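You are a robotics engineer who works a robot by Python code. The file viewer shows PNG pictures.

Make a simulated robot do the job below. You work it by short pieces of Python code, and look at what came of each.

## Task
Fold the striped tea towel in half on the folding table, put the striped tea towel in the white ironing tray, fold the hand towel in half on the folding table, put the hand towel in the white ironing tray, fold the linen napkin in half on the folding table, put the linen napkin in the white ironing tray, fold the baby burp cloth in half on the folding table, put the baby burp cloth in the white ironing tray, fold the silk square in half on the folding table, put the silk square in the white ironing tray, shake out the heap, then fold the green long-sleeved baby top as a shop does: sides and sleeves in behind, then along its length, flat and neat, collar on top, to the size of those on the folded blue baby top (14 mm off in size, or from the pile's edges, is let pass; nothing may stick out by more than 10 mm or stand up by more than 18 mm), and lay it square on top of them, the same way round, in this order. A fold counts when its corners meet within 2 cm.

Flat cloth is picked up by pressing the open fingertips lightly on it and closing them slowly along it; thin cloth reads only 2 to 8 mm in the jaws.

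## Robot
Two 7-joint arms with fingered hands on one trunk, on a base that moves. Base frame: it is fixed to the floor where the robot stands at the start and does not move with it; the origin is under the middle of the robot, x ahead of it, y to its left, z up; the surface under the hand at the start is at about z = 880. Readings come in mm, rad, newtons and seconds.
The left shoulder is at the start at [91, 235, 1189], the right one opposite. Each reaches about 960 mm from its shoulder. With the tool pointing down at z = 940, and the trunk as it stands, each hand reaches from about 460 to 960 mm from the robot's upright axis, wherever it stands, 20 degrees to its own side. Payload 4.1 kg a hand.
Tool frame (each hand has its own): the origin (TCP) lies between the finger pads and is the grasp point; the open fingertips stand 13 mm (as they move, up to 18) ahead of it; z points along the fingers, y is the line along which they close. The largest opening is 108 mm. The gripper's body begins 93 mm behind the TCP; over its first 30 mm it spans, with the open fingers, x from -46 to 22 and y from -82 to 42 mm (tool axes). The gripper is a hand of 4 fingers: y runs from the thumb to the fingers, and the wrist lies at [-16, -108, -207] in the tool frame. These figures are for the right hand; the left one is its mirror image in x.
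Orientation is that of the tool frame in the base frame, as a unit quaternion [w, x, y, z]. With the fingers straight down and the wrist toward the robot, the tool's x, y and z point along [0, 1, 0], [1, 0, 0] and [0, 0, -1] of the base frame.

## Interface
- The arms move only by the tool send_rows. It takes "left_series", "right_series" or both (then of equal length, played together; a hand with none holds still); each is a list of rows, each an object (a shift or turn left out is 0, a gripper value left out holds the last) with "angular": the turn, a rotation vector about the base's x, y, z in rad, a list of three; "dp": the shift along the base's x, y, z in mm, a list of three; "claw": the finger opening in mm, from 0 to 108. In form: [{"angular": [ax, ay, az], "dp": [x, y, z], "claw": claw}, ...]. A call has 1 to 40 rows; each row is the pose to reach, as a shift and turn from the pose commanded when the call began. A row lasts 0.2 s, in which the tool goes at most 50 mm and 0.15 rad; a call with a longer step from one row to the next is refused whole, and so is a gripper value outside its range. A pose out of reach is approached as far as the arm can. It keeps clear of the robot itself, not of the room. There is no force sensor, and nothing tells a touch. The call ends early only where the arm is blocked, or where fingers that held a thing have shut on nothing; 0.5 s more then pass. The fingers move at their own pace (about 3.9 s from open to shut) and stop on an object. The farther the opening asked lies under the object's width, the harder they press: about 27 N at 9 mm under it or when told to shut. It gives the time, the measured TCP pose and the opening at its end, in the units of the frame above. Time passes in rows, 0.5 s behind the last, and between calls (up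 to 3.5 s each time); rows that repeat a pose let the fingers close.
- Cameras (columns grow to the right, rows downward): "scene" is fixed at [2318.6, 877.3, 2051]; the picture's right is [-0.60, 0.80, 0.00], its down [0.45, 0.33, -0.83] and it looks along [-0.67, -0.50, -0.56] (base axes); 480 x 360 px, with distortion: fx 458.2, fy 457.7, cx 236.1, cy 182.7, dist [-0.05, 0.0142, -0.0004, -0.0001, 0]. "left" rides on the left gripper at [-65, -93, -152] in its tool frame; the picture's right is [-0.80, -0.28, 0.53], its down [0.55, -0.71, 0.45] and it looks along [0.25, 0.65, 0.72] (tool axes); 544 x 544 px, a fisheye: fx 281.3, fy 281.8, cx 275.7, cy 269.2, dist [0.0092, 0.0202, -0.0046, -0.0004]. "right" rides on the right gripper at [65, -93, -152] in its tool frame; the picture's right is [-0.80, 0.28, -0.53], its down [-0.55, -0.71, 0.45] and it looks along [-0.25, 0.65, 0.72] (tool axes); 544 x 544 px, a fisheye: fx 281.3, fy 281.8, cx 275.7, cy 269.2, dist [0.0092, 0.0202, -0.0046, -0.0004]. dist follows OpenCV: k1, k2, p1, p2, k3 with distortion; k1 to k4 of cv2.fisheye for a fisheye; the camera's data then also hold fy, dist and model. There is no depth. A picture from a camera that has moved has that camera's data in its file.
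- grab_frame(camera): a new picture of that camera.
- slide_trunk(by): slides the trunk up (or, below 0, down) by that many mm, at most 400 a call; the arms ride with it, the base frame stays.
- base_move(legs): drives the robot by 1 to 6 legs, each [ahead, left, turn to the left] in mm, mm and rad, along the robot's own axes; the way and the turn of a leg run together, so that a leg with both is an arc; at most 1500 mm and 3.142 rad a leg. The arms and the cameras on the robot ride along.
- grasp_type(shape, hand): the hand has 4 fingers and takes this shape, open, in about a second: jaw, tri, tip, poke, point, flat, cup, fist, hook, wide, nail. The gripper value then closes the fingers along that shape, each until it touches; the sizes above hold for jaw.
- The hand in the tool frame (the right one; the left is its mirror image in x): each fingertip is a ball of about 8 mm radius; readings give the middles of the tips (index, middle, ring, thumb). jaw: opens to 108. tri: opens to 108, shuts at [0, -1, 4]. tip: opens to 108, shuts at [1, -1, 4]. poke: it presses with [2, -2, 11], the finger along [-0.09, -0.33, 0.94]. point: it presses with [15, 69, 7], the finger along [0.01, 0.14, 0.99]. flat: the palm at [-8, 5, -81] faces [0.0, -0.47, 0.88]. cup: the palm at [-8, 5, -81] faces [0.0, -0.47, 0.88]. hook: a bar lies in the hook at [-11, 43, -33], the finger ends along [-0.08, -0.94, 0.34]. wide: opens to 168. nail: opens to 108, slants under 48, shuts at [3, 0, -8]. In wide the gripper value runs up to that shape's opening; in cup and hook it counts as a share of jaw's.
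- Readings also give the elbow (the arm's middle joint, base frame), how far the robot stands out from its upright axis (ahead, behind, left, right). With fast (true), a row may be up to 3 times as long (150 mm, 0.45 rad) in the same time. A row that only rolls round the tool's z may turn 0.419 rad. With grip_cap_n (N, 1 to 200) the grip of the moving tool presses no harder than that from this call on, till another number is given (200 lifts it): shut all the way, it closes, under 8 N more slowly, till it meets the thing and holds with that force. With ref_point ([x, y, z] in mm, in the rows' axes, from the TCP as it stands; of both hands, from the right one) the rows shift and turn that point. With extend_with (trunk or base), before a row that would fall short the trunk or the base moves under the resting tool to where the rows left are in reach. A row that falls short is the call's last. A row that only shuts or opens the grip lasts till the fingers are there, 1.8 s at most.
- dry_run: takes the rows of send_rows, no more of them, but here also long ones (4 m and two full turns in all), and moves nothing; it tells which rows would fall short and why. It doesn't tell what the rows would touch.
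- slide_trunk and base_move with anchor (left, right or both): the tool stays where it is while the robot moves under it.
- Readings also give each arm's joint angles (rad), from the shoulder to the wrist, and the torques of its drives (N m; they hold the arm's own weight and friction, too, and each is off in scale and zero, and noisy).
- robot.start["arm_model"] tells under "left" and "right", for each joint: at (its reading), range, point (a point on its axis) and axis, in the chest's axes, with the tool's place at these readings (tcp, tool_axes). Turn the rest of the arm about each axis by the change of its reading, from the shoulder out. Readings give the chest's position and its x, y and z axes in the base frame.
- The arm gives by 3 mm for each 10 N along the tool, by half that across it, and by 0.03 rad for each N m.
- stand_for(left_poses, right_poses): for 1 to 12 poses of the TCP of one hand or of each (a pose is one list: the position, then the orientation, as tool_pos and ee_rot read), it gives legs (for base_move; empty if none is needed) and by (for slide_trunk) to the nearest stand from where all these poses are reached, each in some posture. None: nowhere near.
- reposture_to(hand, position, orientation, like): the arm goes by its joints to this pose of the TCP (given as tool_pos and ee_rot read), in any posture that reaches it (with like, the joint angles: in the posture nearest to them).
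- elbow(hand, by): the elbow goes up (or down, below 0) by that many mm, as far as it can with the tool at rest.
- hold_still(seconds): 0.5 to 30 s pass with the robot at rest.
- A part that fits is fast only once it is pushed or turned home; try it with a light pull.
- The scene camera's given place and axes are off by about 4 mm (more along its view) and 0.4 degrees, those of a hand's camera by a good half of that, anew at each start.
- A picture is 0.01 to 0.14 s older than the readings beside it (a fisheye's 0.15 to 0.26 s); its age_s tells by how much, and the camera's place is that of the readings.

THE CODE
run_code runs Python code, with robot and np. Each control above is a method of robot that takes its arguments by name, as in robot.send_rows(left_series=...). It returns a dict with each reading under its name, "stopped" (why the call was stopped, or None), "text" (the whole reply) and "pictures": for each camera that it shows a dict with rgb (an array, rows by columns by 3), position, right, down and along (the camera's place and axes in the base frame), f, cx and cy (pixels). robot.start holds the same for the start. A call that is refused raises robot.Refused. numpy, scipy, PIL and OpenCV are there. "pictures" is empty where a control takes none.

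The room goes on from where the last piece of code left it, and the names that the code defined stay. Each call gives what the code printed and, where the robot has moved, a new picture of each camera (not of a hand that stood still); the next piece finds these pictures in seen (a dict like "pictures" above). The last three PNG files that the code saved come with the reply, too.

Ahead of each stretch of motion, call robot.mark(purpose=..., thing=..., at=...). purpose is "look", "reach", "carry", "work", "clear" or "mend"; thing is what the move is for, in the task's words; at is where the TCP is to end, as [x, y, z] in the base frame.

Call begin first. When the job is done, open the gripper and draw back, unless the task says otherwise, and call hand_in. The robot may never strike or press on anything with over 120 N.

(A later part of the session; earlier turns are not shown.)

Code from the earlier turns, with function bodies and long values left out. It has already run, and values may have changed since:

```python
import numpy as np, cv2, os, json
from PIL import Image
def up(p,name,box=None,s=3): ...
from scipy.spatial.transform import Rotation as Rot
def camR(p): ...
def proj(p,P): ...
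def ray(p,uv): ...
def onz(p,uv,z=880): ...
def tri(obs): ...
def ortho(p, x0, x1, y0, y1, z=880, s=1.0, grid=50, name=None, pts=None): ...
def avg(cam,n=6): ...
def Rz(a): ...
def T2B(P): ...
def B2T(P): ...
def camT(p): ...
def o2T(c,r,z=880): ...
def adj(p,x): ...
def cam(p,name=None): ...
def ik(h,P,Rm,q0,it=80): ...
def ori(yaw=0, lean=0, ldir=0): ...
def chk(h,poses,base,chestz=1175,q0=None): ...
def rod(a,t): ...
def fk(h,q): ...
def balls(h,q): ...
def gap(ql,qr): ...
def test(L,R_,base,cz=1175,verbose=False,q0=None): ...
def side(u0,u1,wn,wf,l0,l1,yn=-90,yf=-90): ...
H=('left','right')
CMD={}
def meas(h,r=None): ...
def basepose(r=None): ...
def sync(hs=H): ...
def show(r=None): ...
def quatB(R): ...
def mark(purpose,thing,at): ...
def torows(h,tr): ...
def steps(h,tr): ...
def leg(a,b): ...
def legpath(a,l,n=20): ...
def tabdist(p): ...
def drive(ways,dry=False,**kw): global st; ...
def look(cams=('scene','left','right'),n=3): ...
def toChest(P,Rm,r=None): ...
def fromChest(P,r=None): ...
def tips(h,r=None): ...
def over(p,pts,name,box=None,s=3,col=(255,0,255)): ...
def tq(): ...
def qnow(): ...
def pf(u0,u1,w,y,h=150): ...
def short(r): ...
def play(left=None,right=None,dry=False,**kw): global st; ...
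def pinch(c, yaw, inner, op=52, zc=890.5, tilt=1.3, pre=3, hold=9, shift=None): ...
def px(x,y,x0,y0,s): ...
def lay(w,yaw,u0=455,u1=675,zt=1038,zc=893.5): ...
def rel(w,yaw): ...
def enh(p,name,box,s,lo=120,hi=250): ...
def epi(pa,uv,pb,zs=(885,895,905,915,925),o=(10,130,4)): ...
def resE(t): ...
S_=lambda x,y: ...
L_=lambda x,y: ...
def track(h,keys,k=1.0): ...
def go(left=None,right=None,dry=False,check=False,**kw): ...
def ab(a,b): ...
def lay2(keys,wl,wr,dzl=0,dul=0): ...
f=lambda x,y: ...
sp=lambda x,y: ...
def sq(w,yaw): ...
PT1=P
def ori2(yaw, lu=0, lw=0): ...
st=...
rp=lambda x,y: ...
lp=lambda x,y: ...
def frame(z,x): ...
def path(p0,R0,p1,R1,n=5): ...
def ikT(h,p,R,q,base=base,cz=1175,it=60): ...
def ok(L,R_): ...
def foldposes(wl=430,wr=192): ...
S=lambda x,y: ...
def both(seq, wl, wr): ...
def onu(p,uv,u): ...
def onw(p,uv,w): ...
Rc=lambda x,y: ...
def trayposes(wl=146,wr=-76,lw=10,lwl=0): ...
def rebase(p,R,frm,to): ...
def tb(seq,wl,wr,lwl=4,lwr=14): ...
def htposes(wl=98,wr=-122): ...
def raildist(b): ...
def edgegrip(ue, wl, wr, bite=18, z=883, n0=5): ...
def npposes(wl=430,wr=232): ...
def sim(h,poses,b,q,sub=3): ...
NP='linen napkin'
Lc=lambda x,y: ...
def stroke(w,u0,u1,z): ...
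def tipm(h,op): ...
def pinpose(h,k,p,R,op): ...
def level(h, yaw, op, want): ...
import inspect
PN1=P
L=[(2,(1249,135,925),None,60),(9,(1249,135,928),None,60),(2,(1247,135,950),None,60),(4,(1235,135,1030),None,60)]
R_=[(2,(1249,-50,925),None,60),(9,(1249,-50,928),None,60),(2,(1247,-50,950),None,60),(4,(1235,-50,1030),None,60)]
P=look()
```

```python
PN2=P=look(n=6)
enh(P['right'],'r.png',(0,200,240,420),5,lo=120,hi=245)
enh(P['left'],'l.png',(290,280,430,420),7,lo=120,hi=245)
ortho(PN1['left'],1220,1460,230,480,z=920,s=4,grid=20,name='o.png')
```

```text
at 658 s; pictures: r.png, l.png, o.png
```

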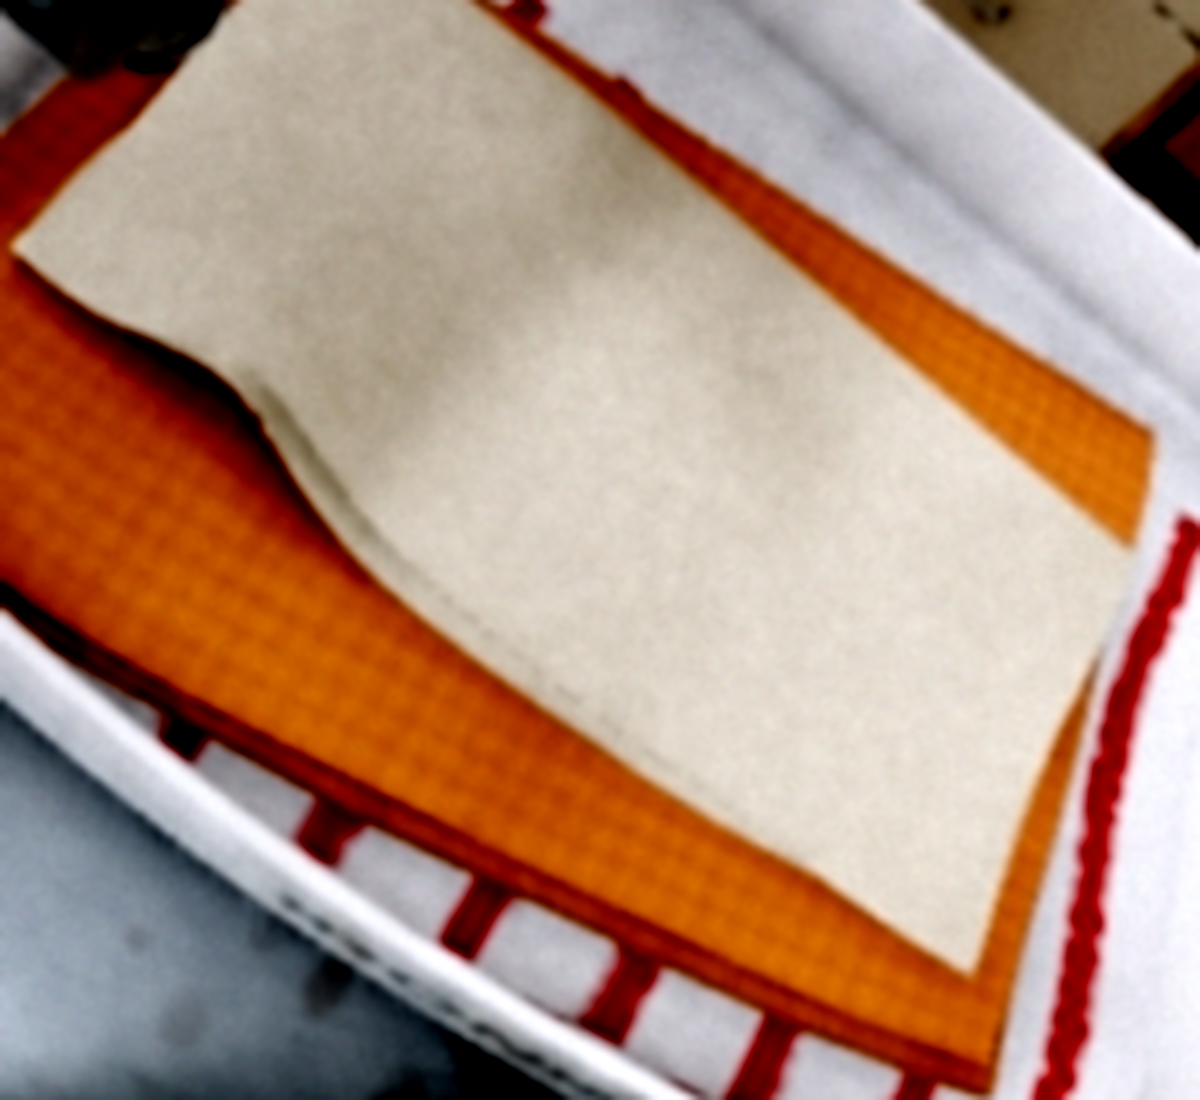

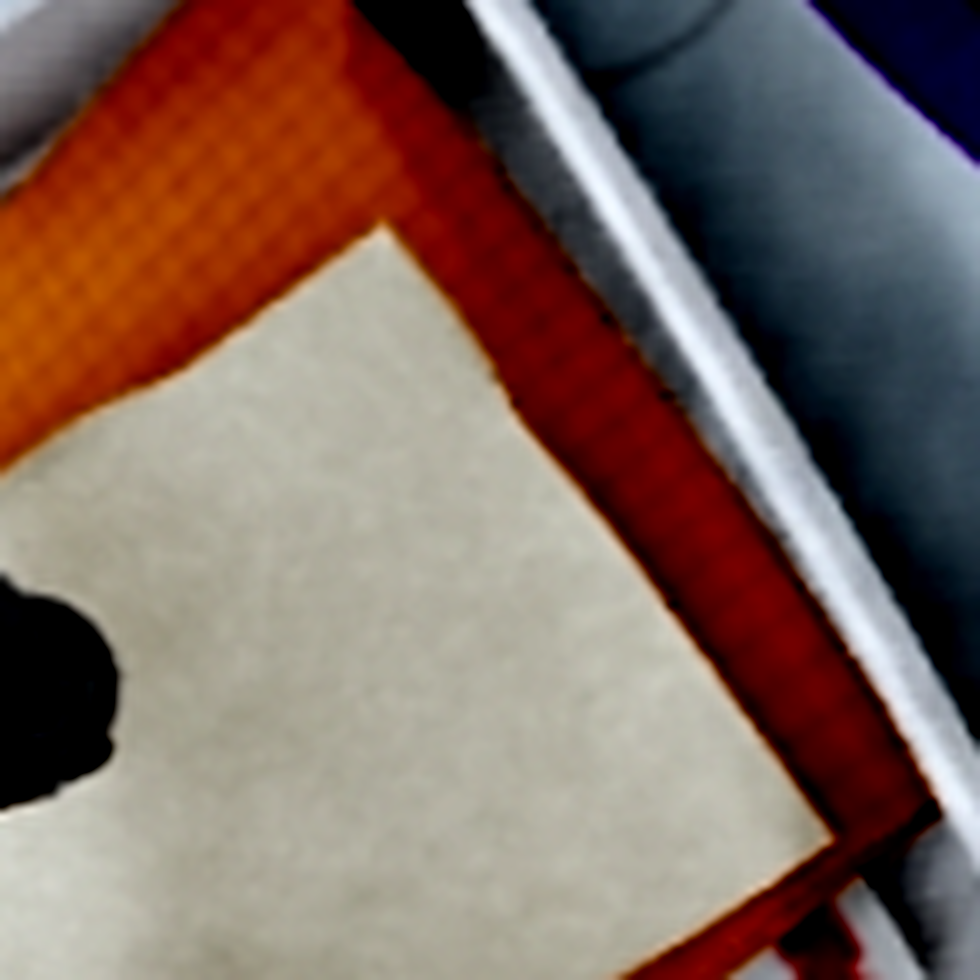

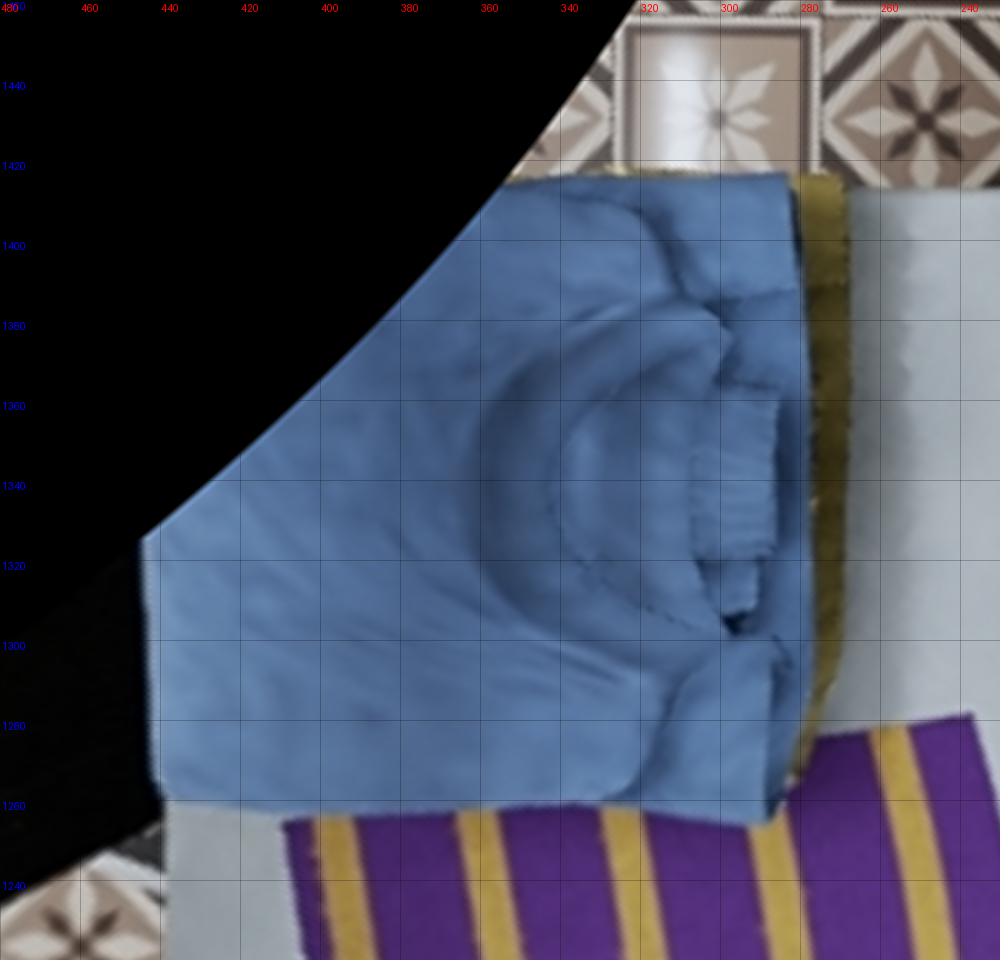

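```python
BC='baby burp cloth'
SG={'left':-1,'right':1}
def RN(h,lean=0,toe=15,rot=0):
    y=-90+rot+SG[h]*toe; return ori(y,lean,y+180)
def RH(h,lean,toe=12,l0=52,rot=0):
    return Rz(np.radians(rot))@Rot.from_rotvec(np.array([-1,0,0])*np.radians(lean-l0)).as_matrix()@RN(h,l0,toe)
ortho(P['scene'],700,1020,-190,150,z=881,s=3,grid=20,name='o.png')
q0={h:np.array(st[h+'_joint angles']) for h in H}
for wb in(880,900,915):
    S1=(852,wb,-90)
    Lp=path((918,50,892),RN('left',0,15,5),(922,465,892),RN('left'),5); Rp=path((786,37,892),RN('right',0,15,5),(790,465,892),RN('right'),5)
    print(wb,test([((918,50,892),RN('left',0,15,5))]+Lp,[((786,37,892),RN('right',0,15,5))]+Rp,S1))
for wb in(1080,1120,1160):
    S2=(856,wb,-90)
    seq=[(560,930,20),(525,902,52),(485,884,52),(470,930,35),(404,985,15),(341,900,0),(341,900,-15)]
    print(wb,test([((926,w,z),RH('left',l)) for w,z,l in seq],[((786,w,z),RH('right',l)) for w,z,l in seq],S2))
print(np.round(onz(P['scene'],np.array([[0,0]]),0)), st['text'][-900:])
```

```text
880 (55, np.float64(0.02), -20)
900 (31, np.float64(0.02), -12)
915 (9, np.float64(0.02), -7)
1080 (0, np.float64(0.05), 26)
1120 (0, np.float64(0.14), 26)
1160 (0, np.float64(0.25), 26)
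[[  281. -9487.     0.]] 4, -0.775]
left_joint torques: [18.61, 5.61, 11.48, 0.52, -0.31, 0.32, -0.05]
left_elbow: [1548.0, -61.0, 1218.0]
right_tool_pos: [1154.2, -438.5, 1030.8]
right_ee_rot: [0.115, 0.807, 0.578, -0.023]
right_opening: 58.3
right_shape: jaw
right_fingertips: [[9.0, 37.1, 3.1], [-9.1, 38.2, 4.1], [-28.1, 38.1, -0.4], [-3.3, -38.3, 3.6]]
right_joint angles: [1.208, 1.058, -0.895, 1.293, 1.887, -1.045, -0.815]
right_joint torques: [17.29, 8.95, 12.17, 1.06, -0.33, 0.54, 0.02]
right_elbow: [930.0, -43.0, 1189.0]
left joints allow a turn about the tool's z of: [0.175, -2.443]
right joints allow a turn about the tool's z of: [1.222, -0.698]
trunk travel left (down, up): [-686.0, 254.0]
robot x, y, heading: [1382.0, 379.6, -1.463]
stands out: [840.0, 290.0, 310.0, 570.0]
chest position: [1380.0, 375.3, 1185.1]
chest axes: [[0.1078, -0.9942, -0.005], [0.9942, 0.1078, 0.0022], [-0.0016, -0.0052, 1.0]]
at 658 s; pictures: o.png
```

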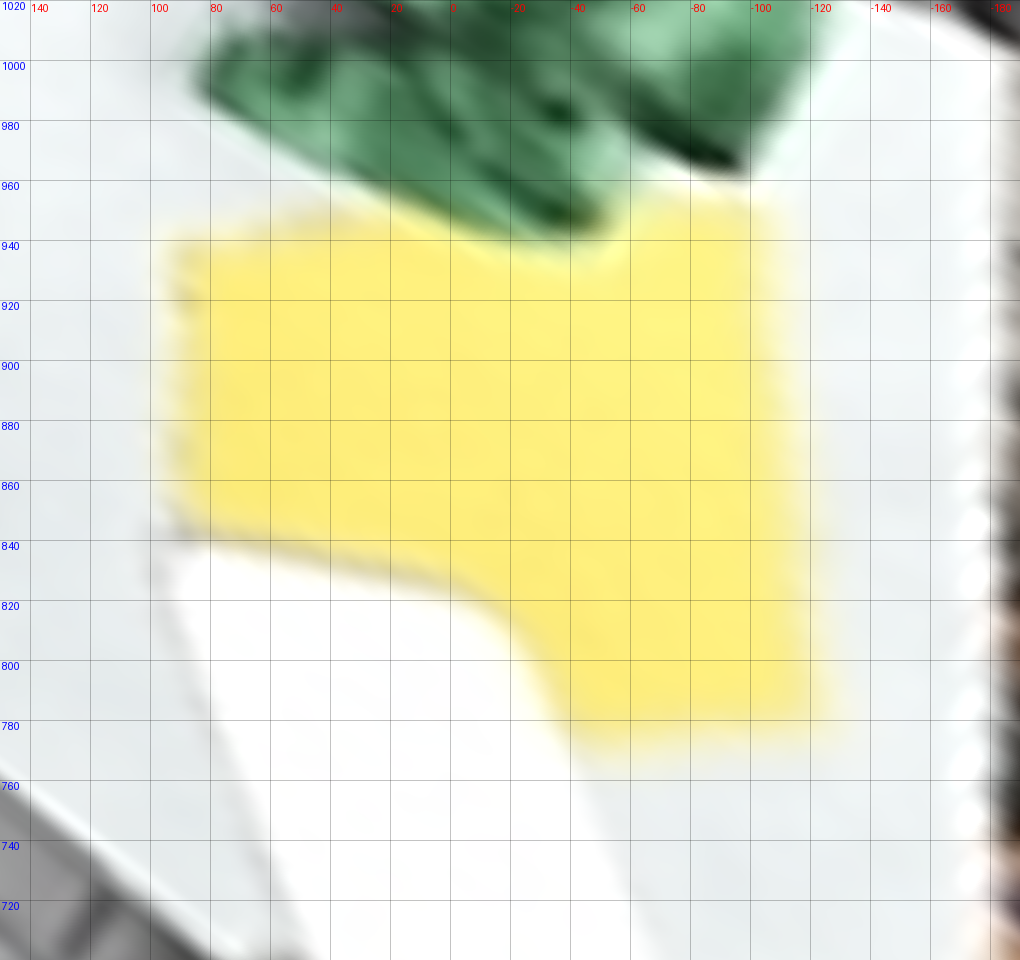

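```python
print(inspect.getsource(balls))
ims=[ortho(p,720,1000,-160,130,z=881,s=2,grid=20) for p in(PN1['left'],PN2['left'],PT1['left'])]
Image.fromarray(np.hstack(ims)).save('o.png')
S1=(852,915,-90)
Lp=path((918,50,892),RN('left',0,15,5),(922,465,892),RN('left'),5); Rp=path((786,37,892),RN('right',0,15,5),(790,465,892),RN('right'),5)
print(test([((918,50,892),RN('left',0,15,5))]+Lp,[((786,37,892),RN('right',0,15,5))]+Rp,S1,verbose=True))
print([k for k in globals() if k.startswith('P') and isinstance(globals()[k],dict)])
```

```text
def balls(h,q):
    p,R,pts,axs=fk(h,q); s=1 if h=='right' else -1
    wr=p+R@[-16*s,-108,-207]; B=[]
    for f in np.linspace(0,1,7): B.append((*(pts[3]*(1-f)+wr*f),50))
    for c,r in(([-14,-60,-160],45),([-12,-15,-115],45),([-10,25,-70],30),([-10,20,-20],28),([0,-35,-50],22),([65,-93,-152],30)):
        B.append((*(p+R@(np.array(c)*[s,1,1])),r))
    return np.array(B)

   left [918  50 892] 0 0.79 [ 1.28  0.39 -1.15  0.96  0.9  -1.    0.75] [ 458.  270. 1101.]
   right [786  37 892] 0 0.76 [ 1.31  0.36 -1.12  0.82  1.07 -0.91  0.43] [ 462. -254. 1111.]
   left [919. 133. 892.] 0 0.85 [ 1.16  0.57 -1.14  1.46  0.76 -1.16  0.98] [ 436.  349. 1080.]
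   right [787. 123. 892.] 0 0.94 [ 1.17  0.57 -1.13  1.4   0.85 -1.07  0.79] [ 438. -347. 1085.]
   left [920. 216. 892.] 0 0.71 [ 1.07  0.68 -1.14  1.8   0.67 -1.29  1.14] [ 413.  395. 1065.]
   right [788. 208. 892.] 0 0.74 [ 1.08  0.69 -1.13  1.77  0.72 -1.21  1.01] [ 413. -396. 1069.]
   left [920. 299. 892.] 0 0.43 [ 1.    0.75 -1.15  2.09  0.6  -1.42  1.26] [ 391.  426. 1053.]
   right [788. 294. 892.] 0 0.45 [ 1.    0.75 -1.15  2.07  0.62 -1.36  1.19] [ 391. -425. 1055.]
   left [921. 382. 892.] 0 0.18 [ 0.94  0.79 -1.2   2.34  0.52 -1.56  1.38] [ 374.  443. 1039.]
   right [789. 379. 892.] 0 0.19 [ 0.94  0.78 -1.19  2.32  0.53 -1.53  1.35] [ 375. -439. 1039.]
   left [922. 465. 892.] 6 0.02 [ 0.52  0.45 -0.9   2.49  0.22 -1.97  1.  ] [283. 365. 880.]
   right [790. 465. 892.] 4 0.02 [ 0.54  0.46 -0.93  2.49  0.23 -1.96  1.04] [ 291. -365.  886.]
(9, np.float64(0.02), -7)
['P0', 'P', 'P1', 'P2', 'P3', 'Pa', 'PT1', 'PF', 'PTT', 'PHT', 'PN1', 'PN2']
at 658 s; pictures: o.png
```

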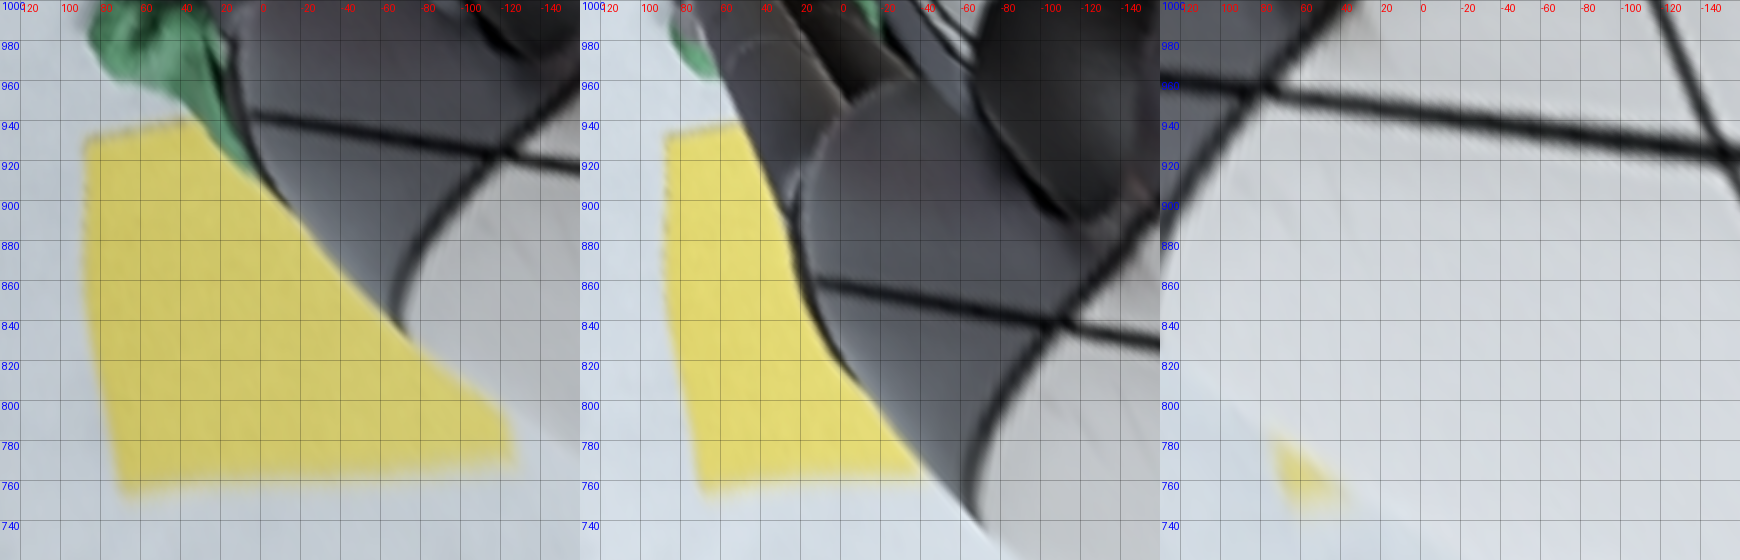

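```python
S1=(848,945,-90)
b=basepose()
q0={h:np.array(st[h+'_joint angles']) for h in H}
pl,Rl=rebase(*CMD['left'],b,S1); pr,Rr=rebase(*CMD['right'],b,S1)
Lp=[(pl,Rl)]+path(pl,Rl,(900,110,950),RN('left',0,22,5),10); Rp=[(pr,Rr)]+path(pr,Rr,(772,98,950),RN('right',0,22,5),10)
print(pl,pr,test(Lp,Rp,S1,q0=q0))
drive([S1],dry=True)
```

```text
[ 611.76385913  323.36029592 1030.        ] [ 534.52805433  155.25428633 1030.        ] (0, np.float64(0.47), 18)
leg [-217.91 -305.28   -0.43] least distance to the table 326.0
at 658 s; pictures: none, as the robot has not moved
```

```python
mark('reach',BC,(900,110,950))
drive([S1])
L=[(14,(900,112,950),RN('left',0,22,5),14)]; R_=[(14,(772,100,950),RN('right',0,22,5),14)]
r=go(L,R_,check=True)
P=look()
ims=[ortho(P[c],720,1000,-160,130,z=881,s=2.5,grid=20) for c in('left','right')]
Image.fromarray(np.hstack(ims)).save('o.png')
```

```text
leg [-217.91 -305.28   -0.43] least distance to the table 326.0
t 661.1 stopped None base [844.4 952.6 -89.9] chest z 1185.1
  left [ 605.2  326.6 1030.7] off cmd [0. 0. 0.] rot 0.000 open 58.3 q [ 1.65  0.09 -1.06  1.04  1.76 -1.34 -0.78]
  right [ 527.3  158.5 1031.1] off cmd [0. 0. 0.] rot 0.000 open 58.4 q [ 1.21  1.06 -0.89  1.3   1.89 -1.04 -0.82]
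t 665.1 stopped None base [844.5 952.5 -89.9] chest z 1184.6
  left [901.3 111.4 949.9] off cmd [ 1.3 -0.6 -0.1] rot 0.004 open 14.0 q [ 1.35  0.55 -1.22  1.23  1.01 -1.02  0.77]
  right [773.   99.2 949.4] off cmd [ 1.  -0.8 -0.6] rot 0.007 open 16.0 q [ 1.38  0.56 -1.23  1.14  1.2  -0.93  0.47]
at 665 s; pictures: scene, right, left, o.png
```

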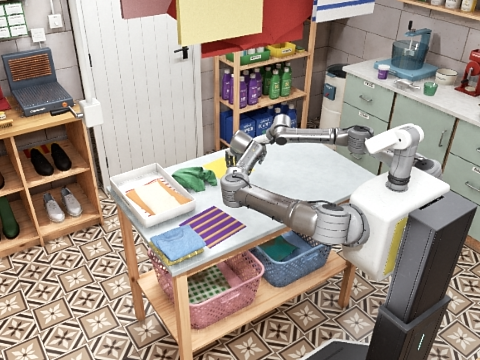

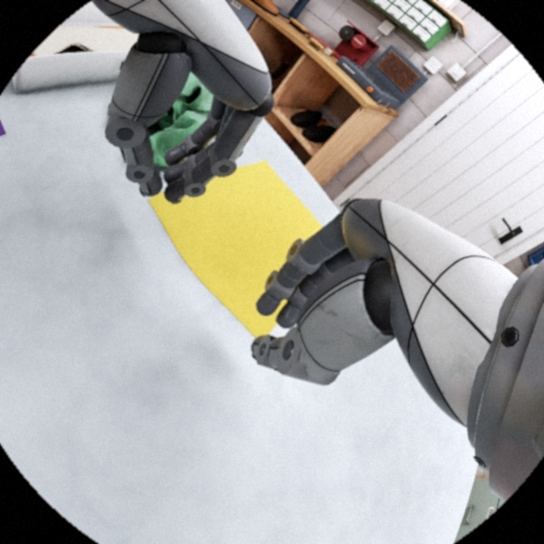

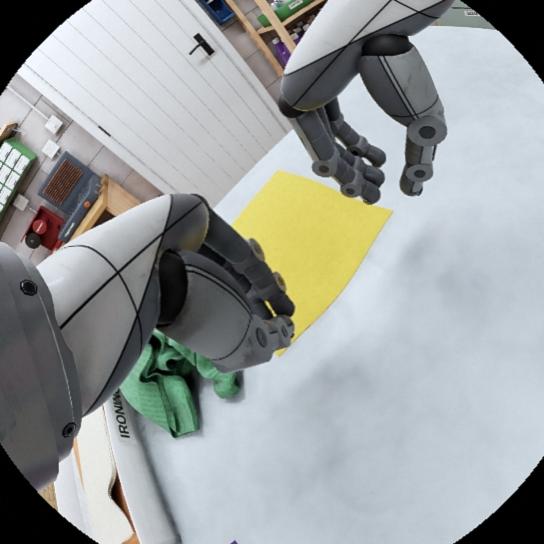

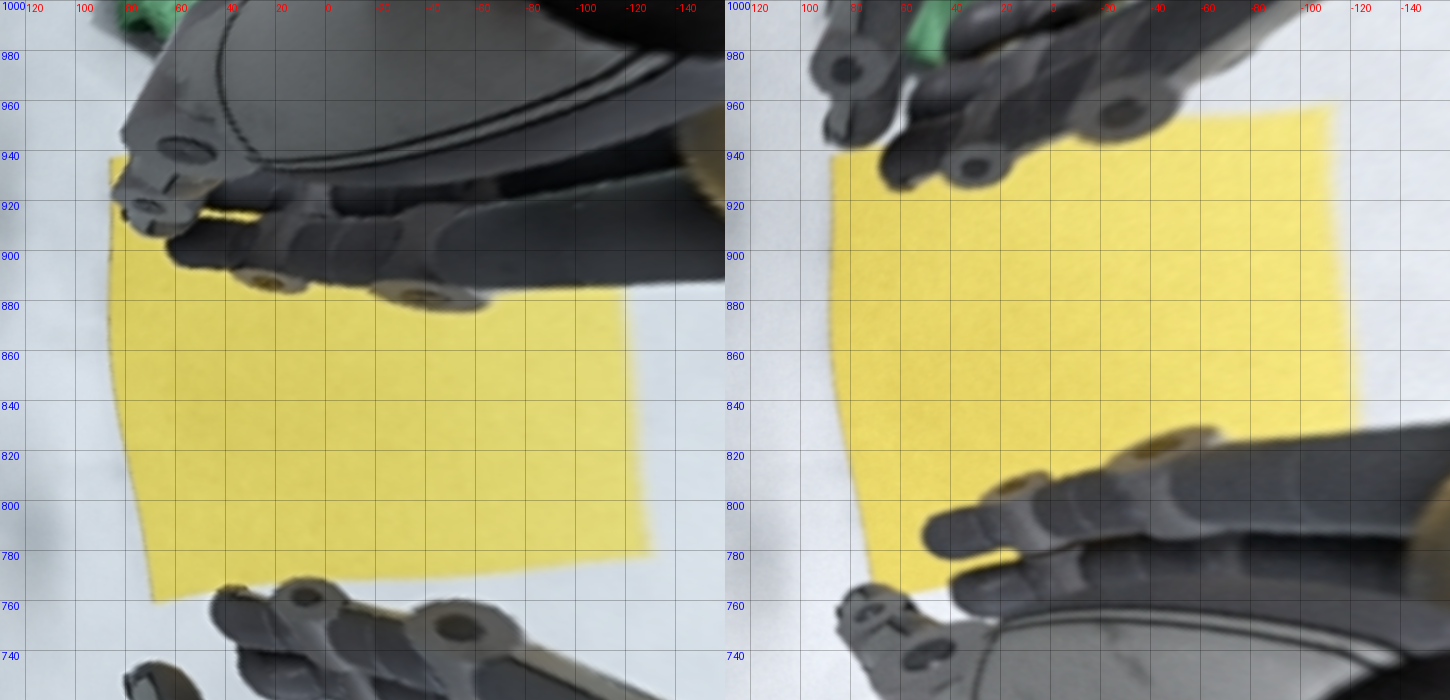

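```python
z=892
L=[(3,(914,55,903),RN('left',0,22,5.7),14),(2,(915,51.6,z),None,14),(1,None,None,14),(2,(915,75,z),RN('left',0,22,5.4),14),(10,(914,440,z),RN('left',0,22,0),14),(2,(914,468,z),None,14),(1,None,None,14),(2,(914,470,918),None,16)]
R_=[(3,(786,42,903),RN('right',0,22,5.7),14),(2,(787.6,38.8,z),None,14),(1,None,None,14),(2,(787.5,63,z),RN('right',0,22,5.4),14),(10,(786,440,z),RN('right',0,22,0),14),(2,(786,468,z),None,14),(1,None,None,14),(2,(786,470,918),None,16)]
mark('work',BC,(914,468,892))
r=go(L,R_,check=True)
P=look()
ims=[ortho(P[c],720,980,260,550,z=881,s=2.5,grid=20) for c in('left','right')]
Image.fromarray(np.hstack(ims)).save('o.png')
```

```text
NOT SENT: right hand would fall short: row 3, 4, 5, 6, 7 (row 3: the arm is stretched; short by 14.0 mm and 0.0 rad; another posture of the arm reaches the last pose; with extend_with the robot looks for a place from which the rows are in reach)
left fingertips at the last pose, as now bent (base frame): [[1002.0, 150.0, 914.0], [1015.0, 138.0, 914.0], [1028.0, 125.0, 918.0], [1026.0, 166.0, 915.0]]
right fingertips at the last pose, as now bent (base frame): [[905.0, 181.0, 914.0], [886.0, 180.0, 914.0], [869.0, 178.0, 918.0], [895.0, 211.0, 915.0]]
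at 665 s; pictures: scene, o.png
```

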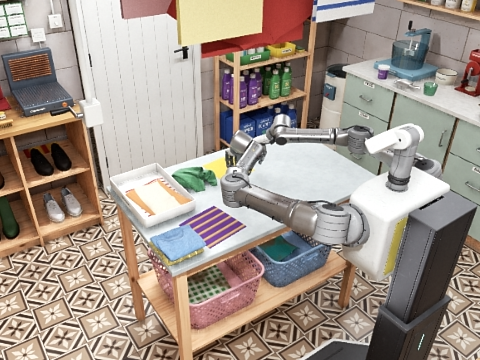

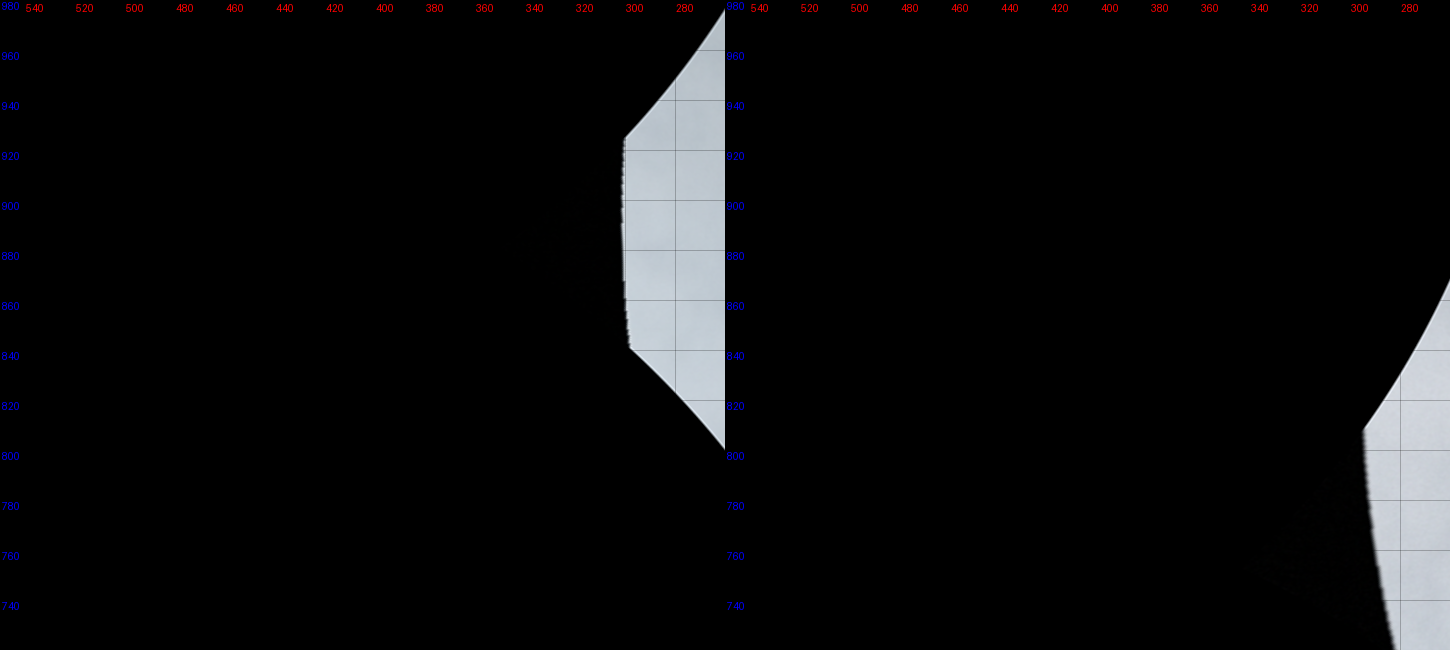

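```python
z=892
def mk(lean,d):
    c=np.array([848,78.]); el=np.array([.995,.1]); ef=np.array([.1,-.995])
    a=c+64*el+d*ef; b=c-64*el+d*ef; we=501-d
    L=[(3,(a[0],a[1]+3,903),RN('left',lean,22,5.7),14),(2,(*a,z),None,14),(1,None,None,14),(2,(a[0],a[1]+24,z),RN('left',lean,22,5.4),14),(10,(914,we-28,z),RN('left',2,22,0),14),(2,(914,we,z),None,14),(1,None,None,14),(2,(914,we+2,918),None,16)]
    R_=[(3,(b[0],b[1]+3,903),RN('right',lean,22,5.7),14),(2,(*b,z),None,14),(1,None,None,14),(2,(b[0],b[1]+25,z),RN('right',lean,22,5.4),14),(10,(786,we-28,z),RN('right',2,22,0),14),(2,(786,we,z),None,14),(1,None,None,14),(2,(786,we+2,918),None,16)]
    return L,R_
for lean,d in((3,26),(4,24),(5,22),(6,22)):
    print(lean,d,ok(*mk(lean,d))[:160])
```

```text
3 26 OK
4 24 OK
5 22 OK
6 22 OK
at 665 s; pictures: scene
```

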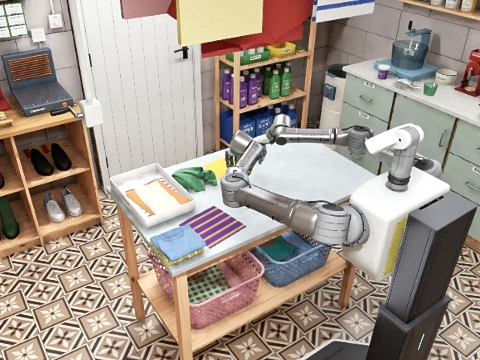

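```python
L,R_=mk(3.5,26)
mark('work',BC,(914,475,892))
r=go(L,R_,check=True)
P=look()
ims=[ortho(P[c],720,980,260,550,z=881,s=2.5,grid=20) for c in('left','right')]
Image.fromarray(np.hstack(ims)).save('o.png')
```

```text
t 670.2 stopped None base [844.5 952.5 -89.9] chest z 1184.8
  left [915.6 476.8 917.2] off cmd [ 1.6 -0.2 -0.8] rot 0.002 open 16.6 q [ 0.58  0.56 -0.87  2.52  0.36 -1.83  0.96]
  right [786.8 477.  918.2] off cmd [0.8 0.  0.2] rot 0.005 open 15.5 q [ 0.69  0.61 -0.98  2.51  0.4  -1.79  1.11]
at 671 s; pictures: scene, right, left, o.png
```

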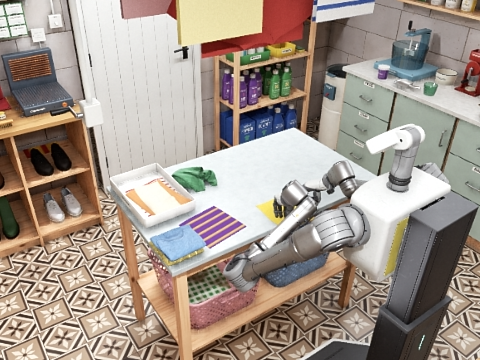

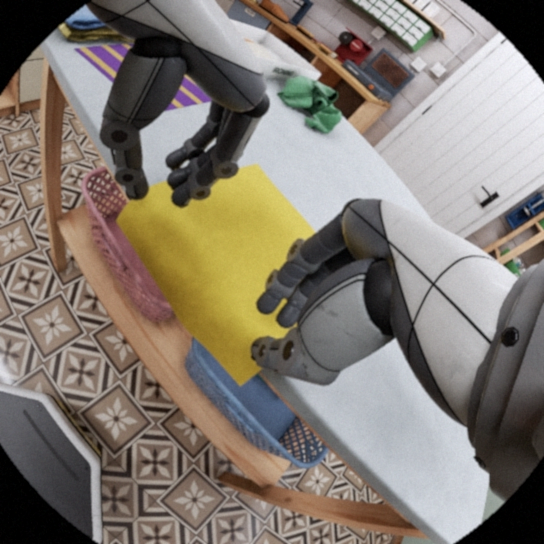

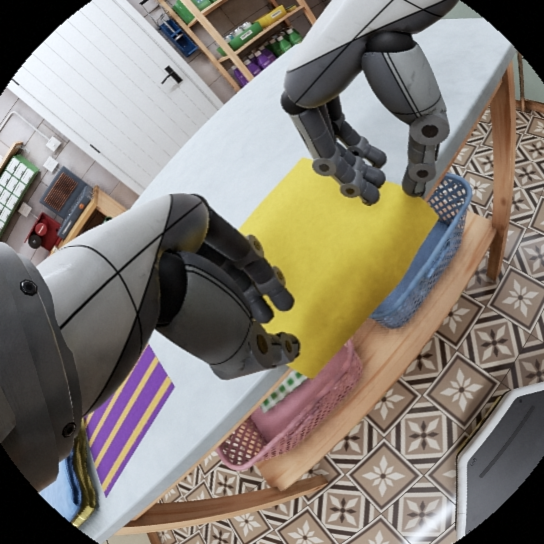

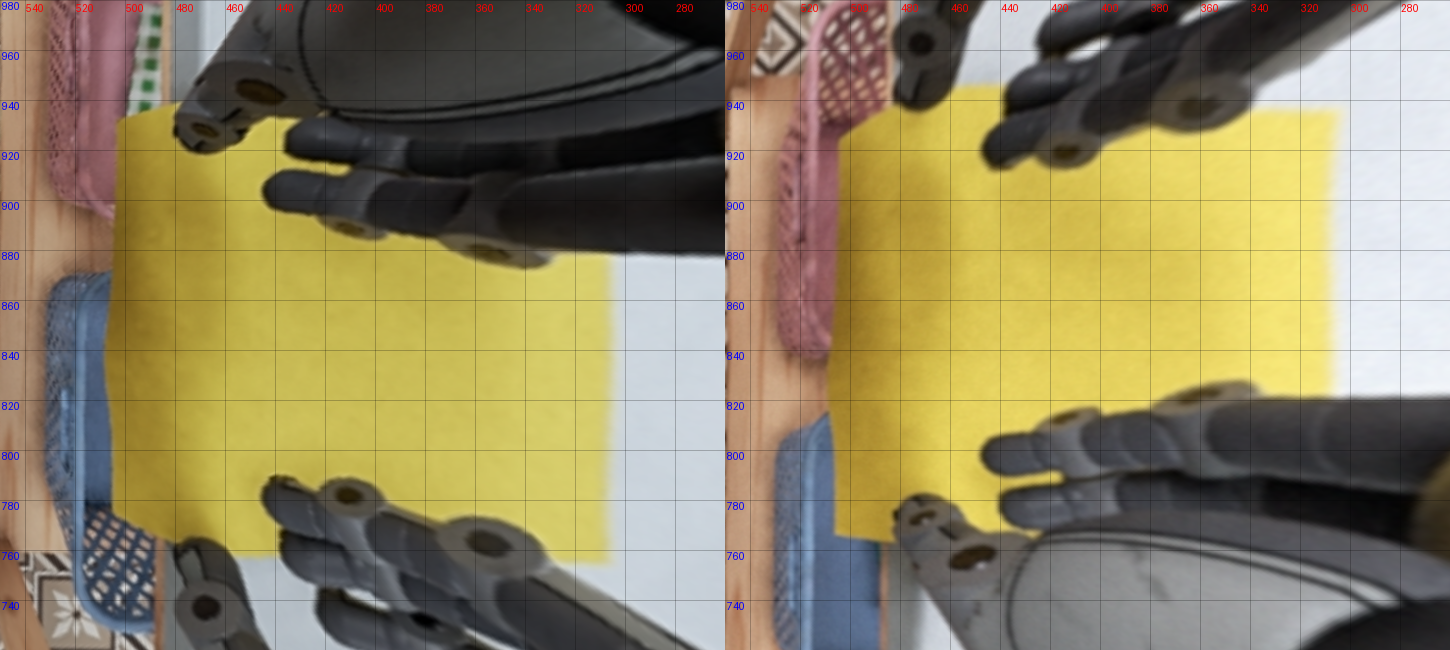

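```python
def opix(p,u,w,z=881): return proj(p,np.array([[u,w,z]],float))[0]
def tri2(a,b,z=881,Pp=None):
    Pp=Pp or P
    X,e=tri([(Pp['left'],opix(Pp['left'],*a,z)),(Pp['right'],opix(Pp['right'],*b,z))]); return np.round(X,1),e
print(tri2((931,503),(924,505)),tri2((774,505),(766,506)),tri2((838,508),(826,509)))
up(P['left'],'l.png',(220,130,480,400),4); up(P['right'],'r.png',(80,140,340,410),4)
print(st['left_elbow'],B2T(st['left_elbow']),B2T(st['right_elbow']))
```

```text
(array([934.4, 496.1, 864.5]), [1.1, 1.1]) (array([760.8, 495.6, 859.8]), [0.7, 0.7]) (array([828.7, 493.9, 848.7]), [0.7, 0.7])
[1382.0, 217.0, 922.0] [1241.72818106  644.30126833  922.        ] [434.11817227 612.39400104 955.        ]
at 671 s; pictures: l.png, r.png
```

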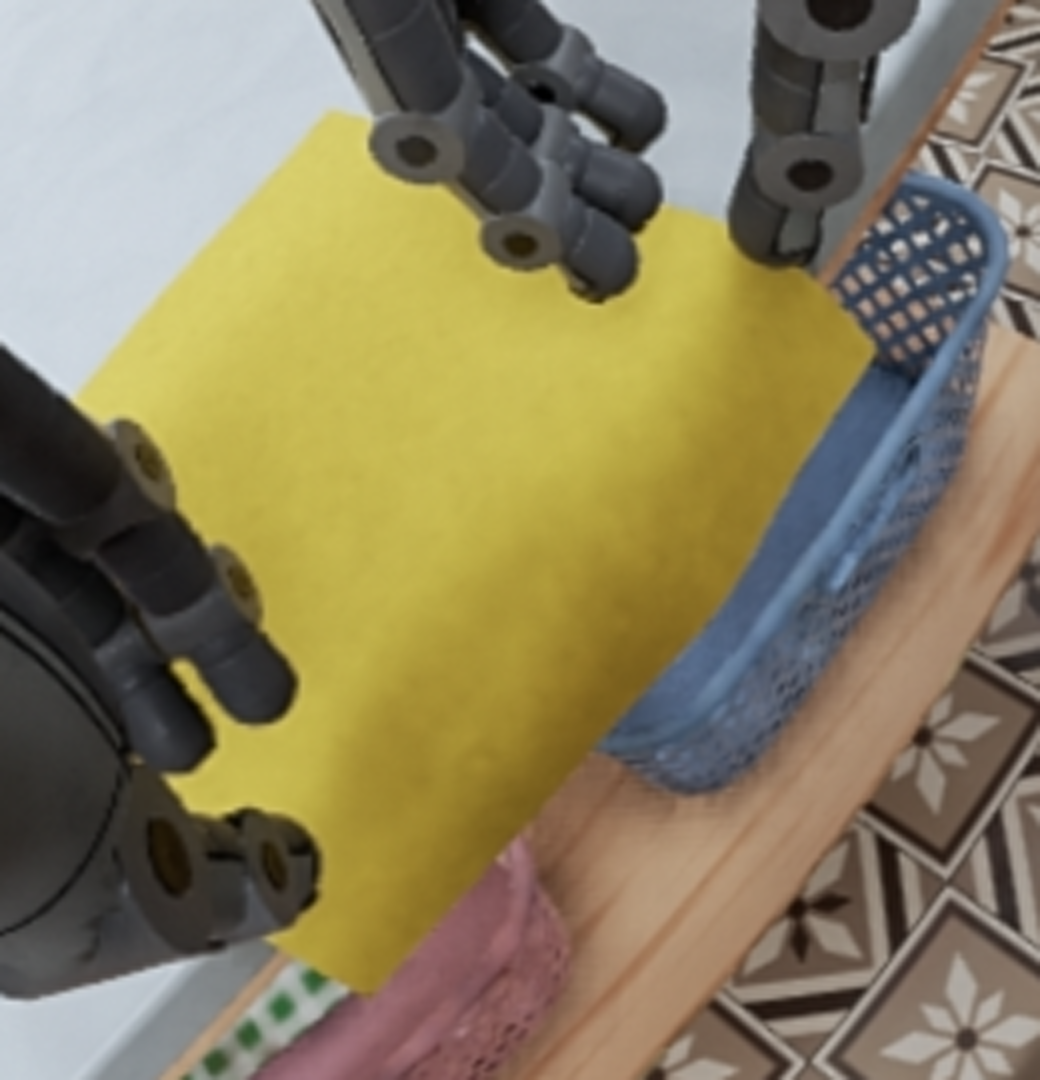

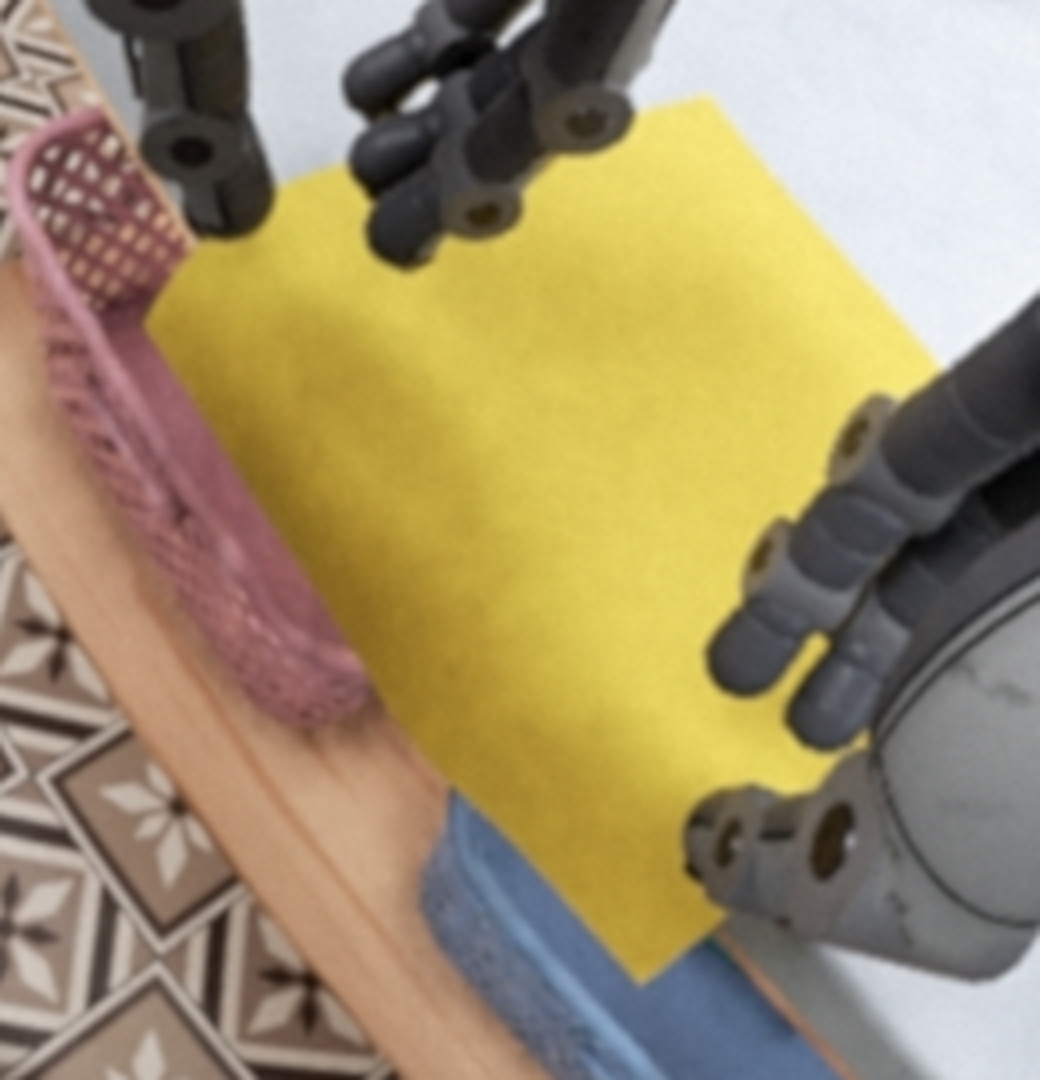

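```python
ims=[ortho(P['left'],640,1060,440,510,z=880,s=3,grid=10),ortho(P['right'],640,1060,440,510,z=880,s=3,grid=10)]
Image.fromarray(np.hstack(ims)).save('o.png')
def thumbkeys(h,u,we,R,op=58,zlow=838,zend=878,back=38):
    # the thumb goes under the drooping edge, rises along the table's side, then the fingers come down
    T=lambda w,z,o: pinpose(h,3,(u,w,z),R,o)
    w=we+10.5
    return [(T(w+back,zlow,op),op),(T(w,zlow,op),op),(T(w,zend,op-16),op-16),(T(w,zend,0),0)]
S2=(848,1150,-90)
KL=thumbkeys('left',917,474,RH('left',55,l0=55)); KR=thumbkeys('right',779,474,RH('right',55,l0=55))
print([np.round(k[0]) for k in KL])
q0={h:np.array(st[h+'_joint angles']) for h in H}
for wb in(1120,1150,1180):
    print(wb,test([(k[0],RH('left',55,l0=55)) for k in KL],[(k[0],RH('right',55,l0=55)) for k in KR],(848,wb,-90),q0=q0))
    seq=[(470,930,35),(404,985,15),(341,900,0),(341,900,-15)]
    print(wb,test([((917,w,z),RH('left',l,l0=55)) for w,z,l in seq],[((779,w,z),RH('right',l,l0=55)) for w,z,l in seq],(848,wb,-90),q0=q0))
```

```text
[array([910., 504., 870.]), array([910., 466., 870.]), array([912., 471., 903.]), array([917., 482., 887.])]
1120 (0, np.float64(0.66), 10)
1120 (0, np.float64(0.44), 25)
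1150 (0, np.float64(0.73), 10)
1150 (0, np.float64(0.52), 25)
1180 (0, np.float64(0.72), 10)
1180 (0, np.float64(0.62), 25)
at 671 s; pictures: o.png
```

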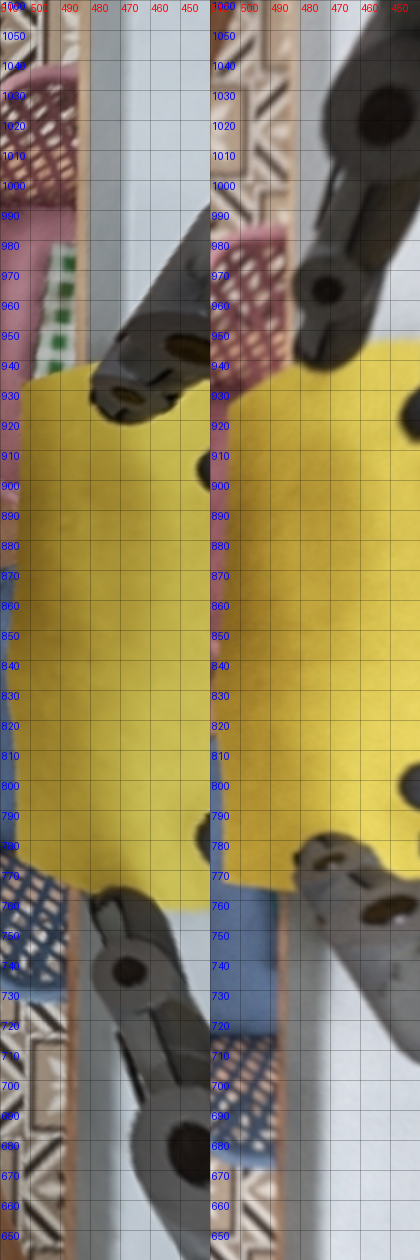

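```python
RLg=RH('left',55,toe=15,l0=55); RRg=RH('right',55,toe=15,l0=55)
KL=thumbkeys('left',916,474,RLg,back=42); KR=thumbkeys('right',780,474,RRg,back=42)
mark('reach',BC,KL[0][0])
drive([(846,1150,-90)])
L=[(6,KL[0][0]+[0,45,14],RH('left',42,toe=15,l0=55),44),(4,KL[0][0],RLg,58)]
R_=[(6,KR[0][0]+[0,45,14],RH('right',42,toe=15,l0=55),44),(4,KR[0][0],RRg,58)]
r=go(L,R_,check=True)
P=look()
up(P['left'],'l.png',s=2); up(P['right'],'r.png',s=2)
print(np.round(tips('left'),1)); print(np.round(tips('right'),1))
```

```text
leg [-197.51    1.65   -0.  ] least distance to the table 486.0
t 674.5 stopped stopped in leg 1: the robot was blocked (the scanner: something stands in the base's way); the commanded pose is now the measured one base [ 840.7 1009.3  -90.1] chest z 1184.8
  left [914.2 539.1 917.7] off cmd [0. 0. 0.] rot 0.000 open 16.6 q [ 0.59  0.56 -0.87  2.52  0.36 -1.83  0.96]
  right [785.6 539.5 918.1] off cmd [0. 0. 0.] rot 0.000 open 15.5 q [ 0.69  0.61 -0.98  2.51  0.4  -1.79  1.11]
time_s: 674.5
left_tool_pos: [1038.0, 221.2, 917.7]
left_ee_rot: [0.019, 0.938, -0.347, -0.005]
left_opening: 16.6
left_shape: jaw
left_fingertips: [[-9.3, 15.5, 3.9], [9.4, 15.7, 4.1], [28.5, 15.9, -0.3], [-0.4, -17.4, 3.8]]
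left_joint angles: [0.586, 0.557, -0.869, 2.519, 0.356, -1.831, 0.963]
left_joint torques: [10.8, 2.7, 8.45, 5.67, -1.47, 0.41, -0.04]
left_elbow: [1400.0, 275.0, 922.0]
right_tool_pos: [916.2, 262.3, 918.1]
right_ee_rot: [0.015, 0.999, 0.031, 0.0]
right_opening: 15.5
right_shape: jaw
right_fingertips: [[8.8, 15.7, 3.9], [-9.7, 15.0, 4.8], [-28.3, 15.6, -0.2], [-0.6, -15.
t 677.5 stopped None base [ 840.7 1009.3  -90.1] chest z 1184.6
  left [908.3 508.2 870. ] off cmd [ 0.4 -0.7  0.3] rot 0.005 open 55.8 q [-0.25  0.17 -0.61  2.07 -1.07 -0.33  1.04]
  right [788.4 508.7 869.8] off cmd [ 0.3 -0.2  0.1] rot 0.003 open 55.7 q [ 0.01  0.49 -0.91  2.05 -1.22 -0.74  1.48]
[[892.7 488.1 896.2]
 [911.7 481.8 898.3]
 [929.8 479.5 899.6]
 [916.8 525.2 838. ]]
[[803.9 487.  897.9]
 [786.4 483.  898.4]
 [766.8 481.  900.5]
 [780.4 526.1 838.4]]
at 678 s; pictures: scene, right, left, l.png, r.png
```

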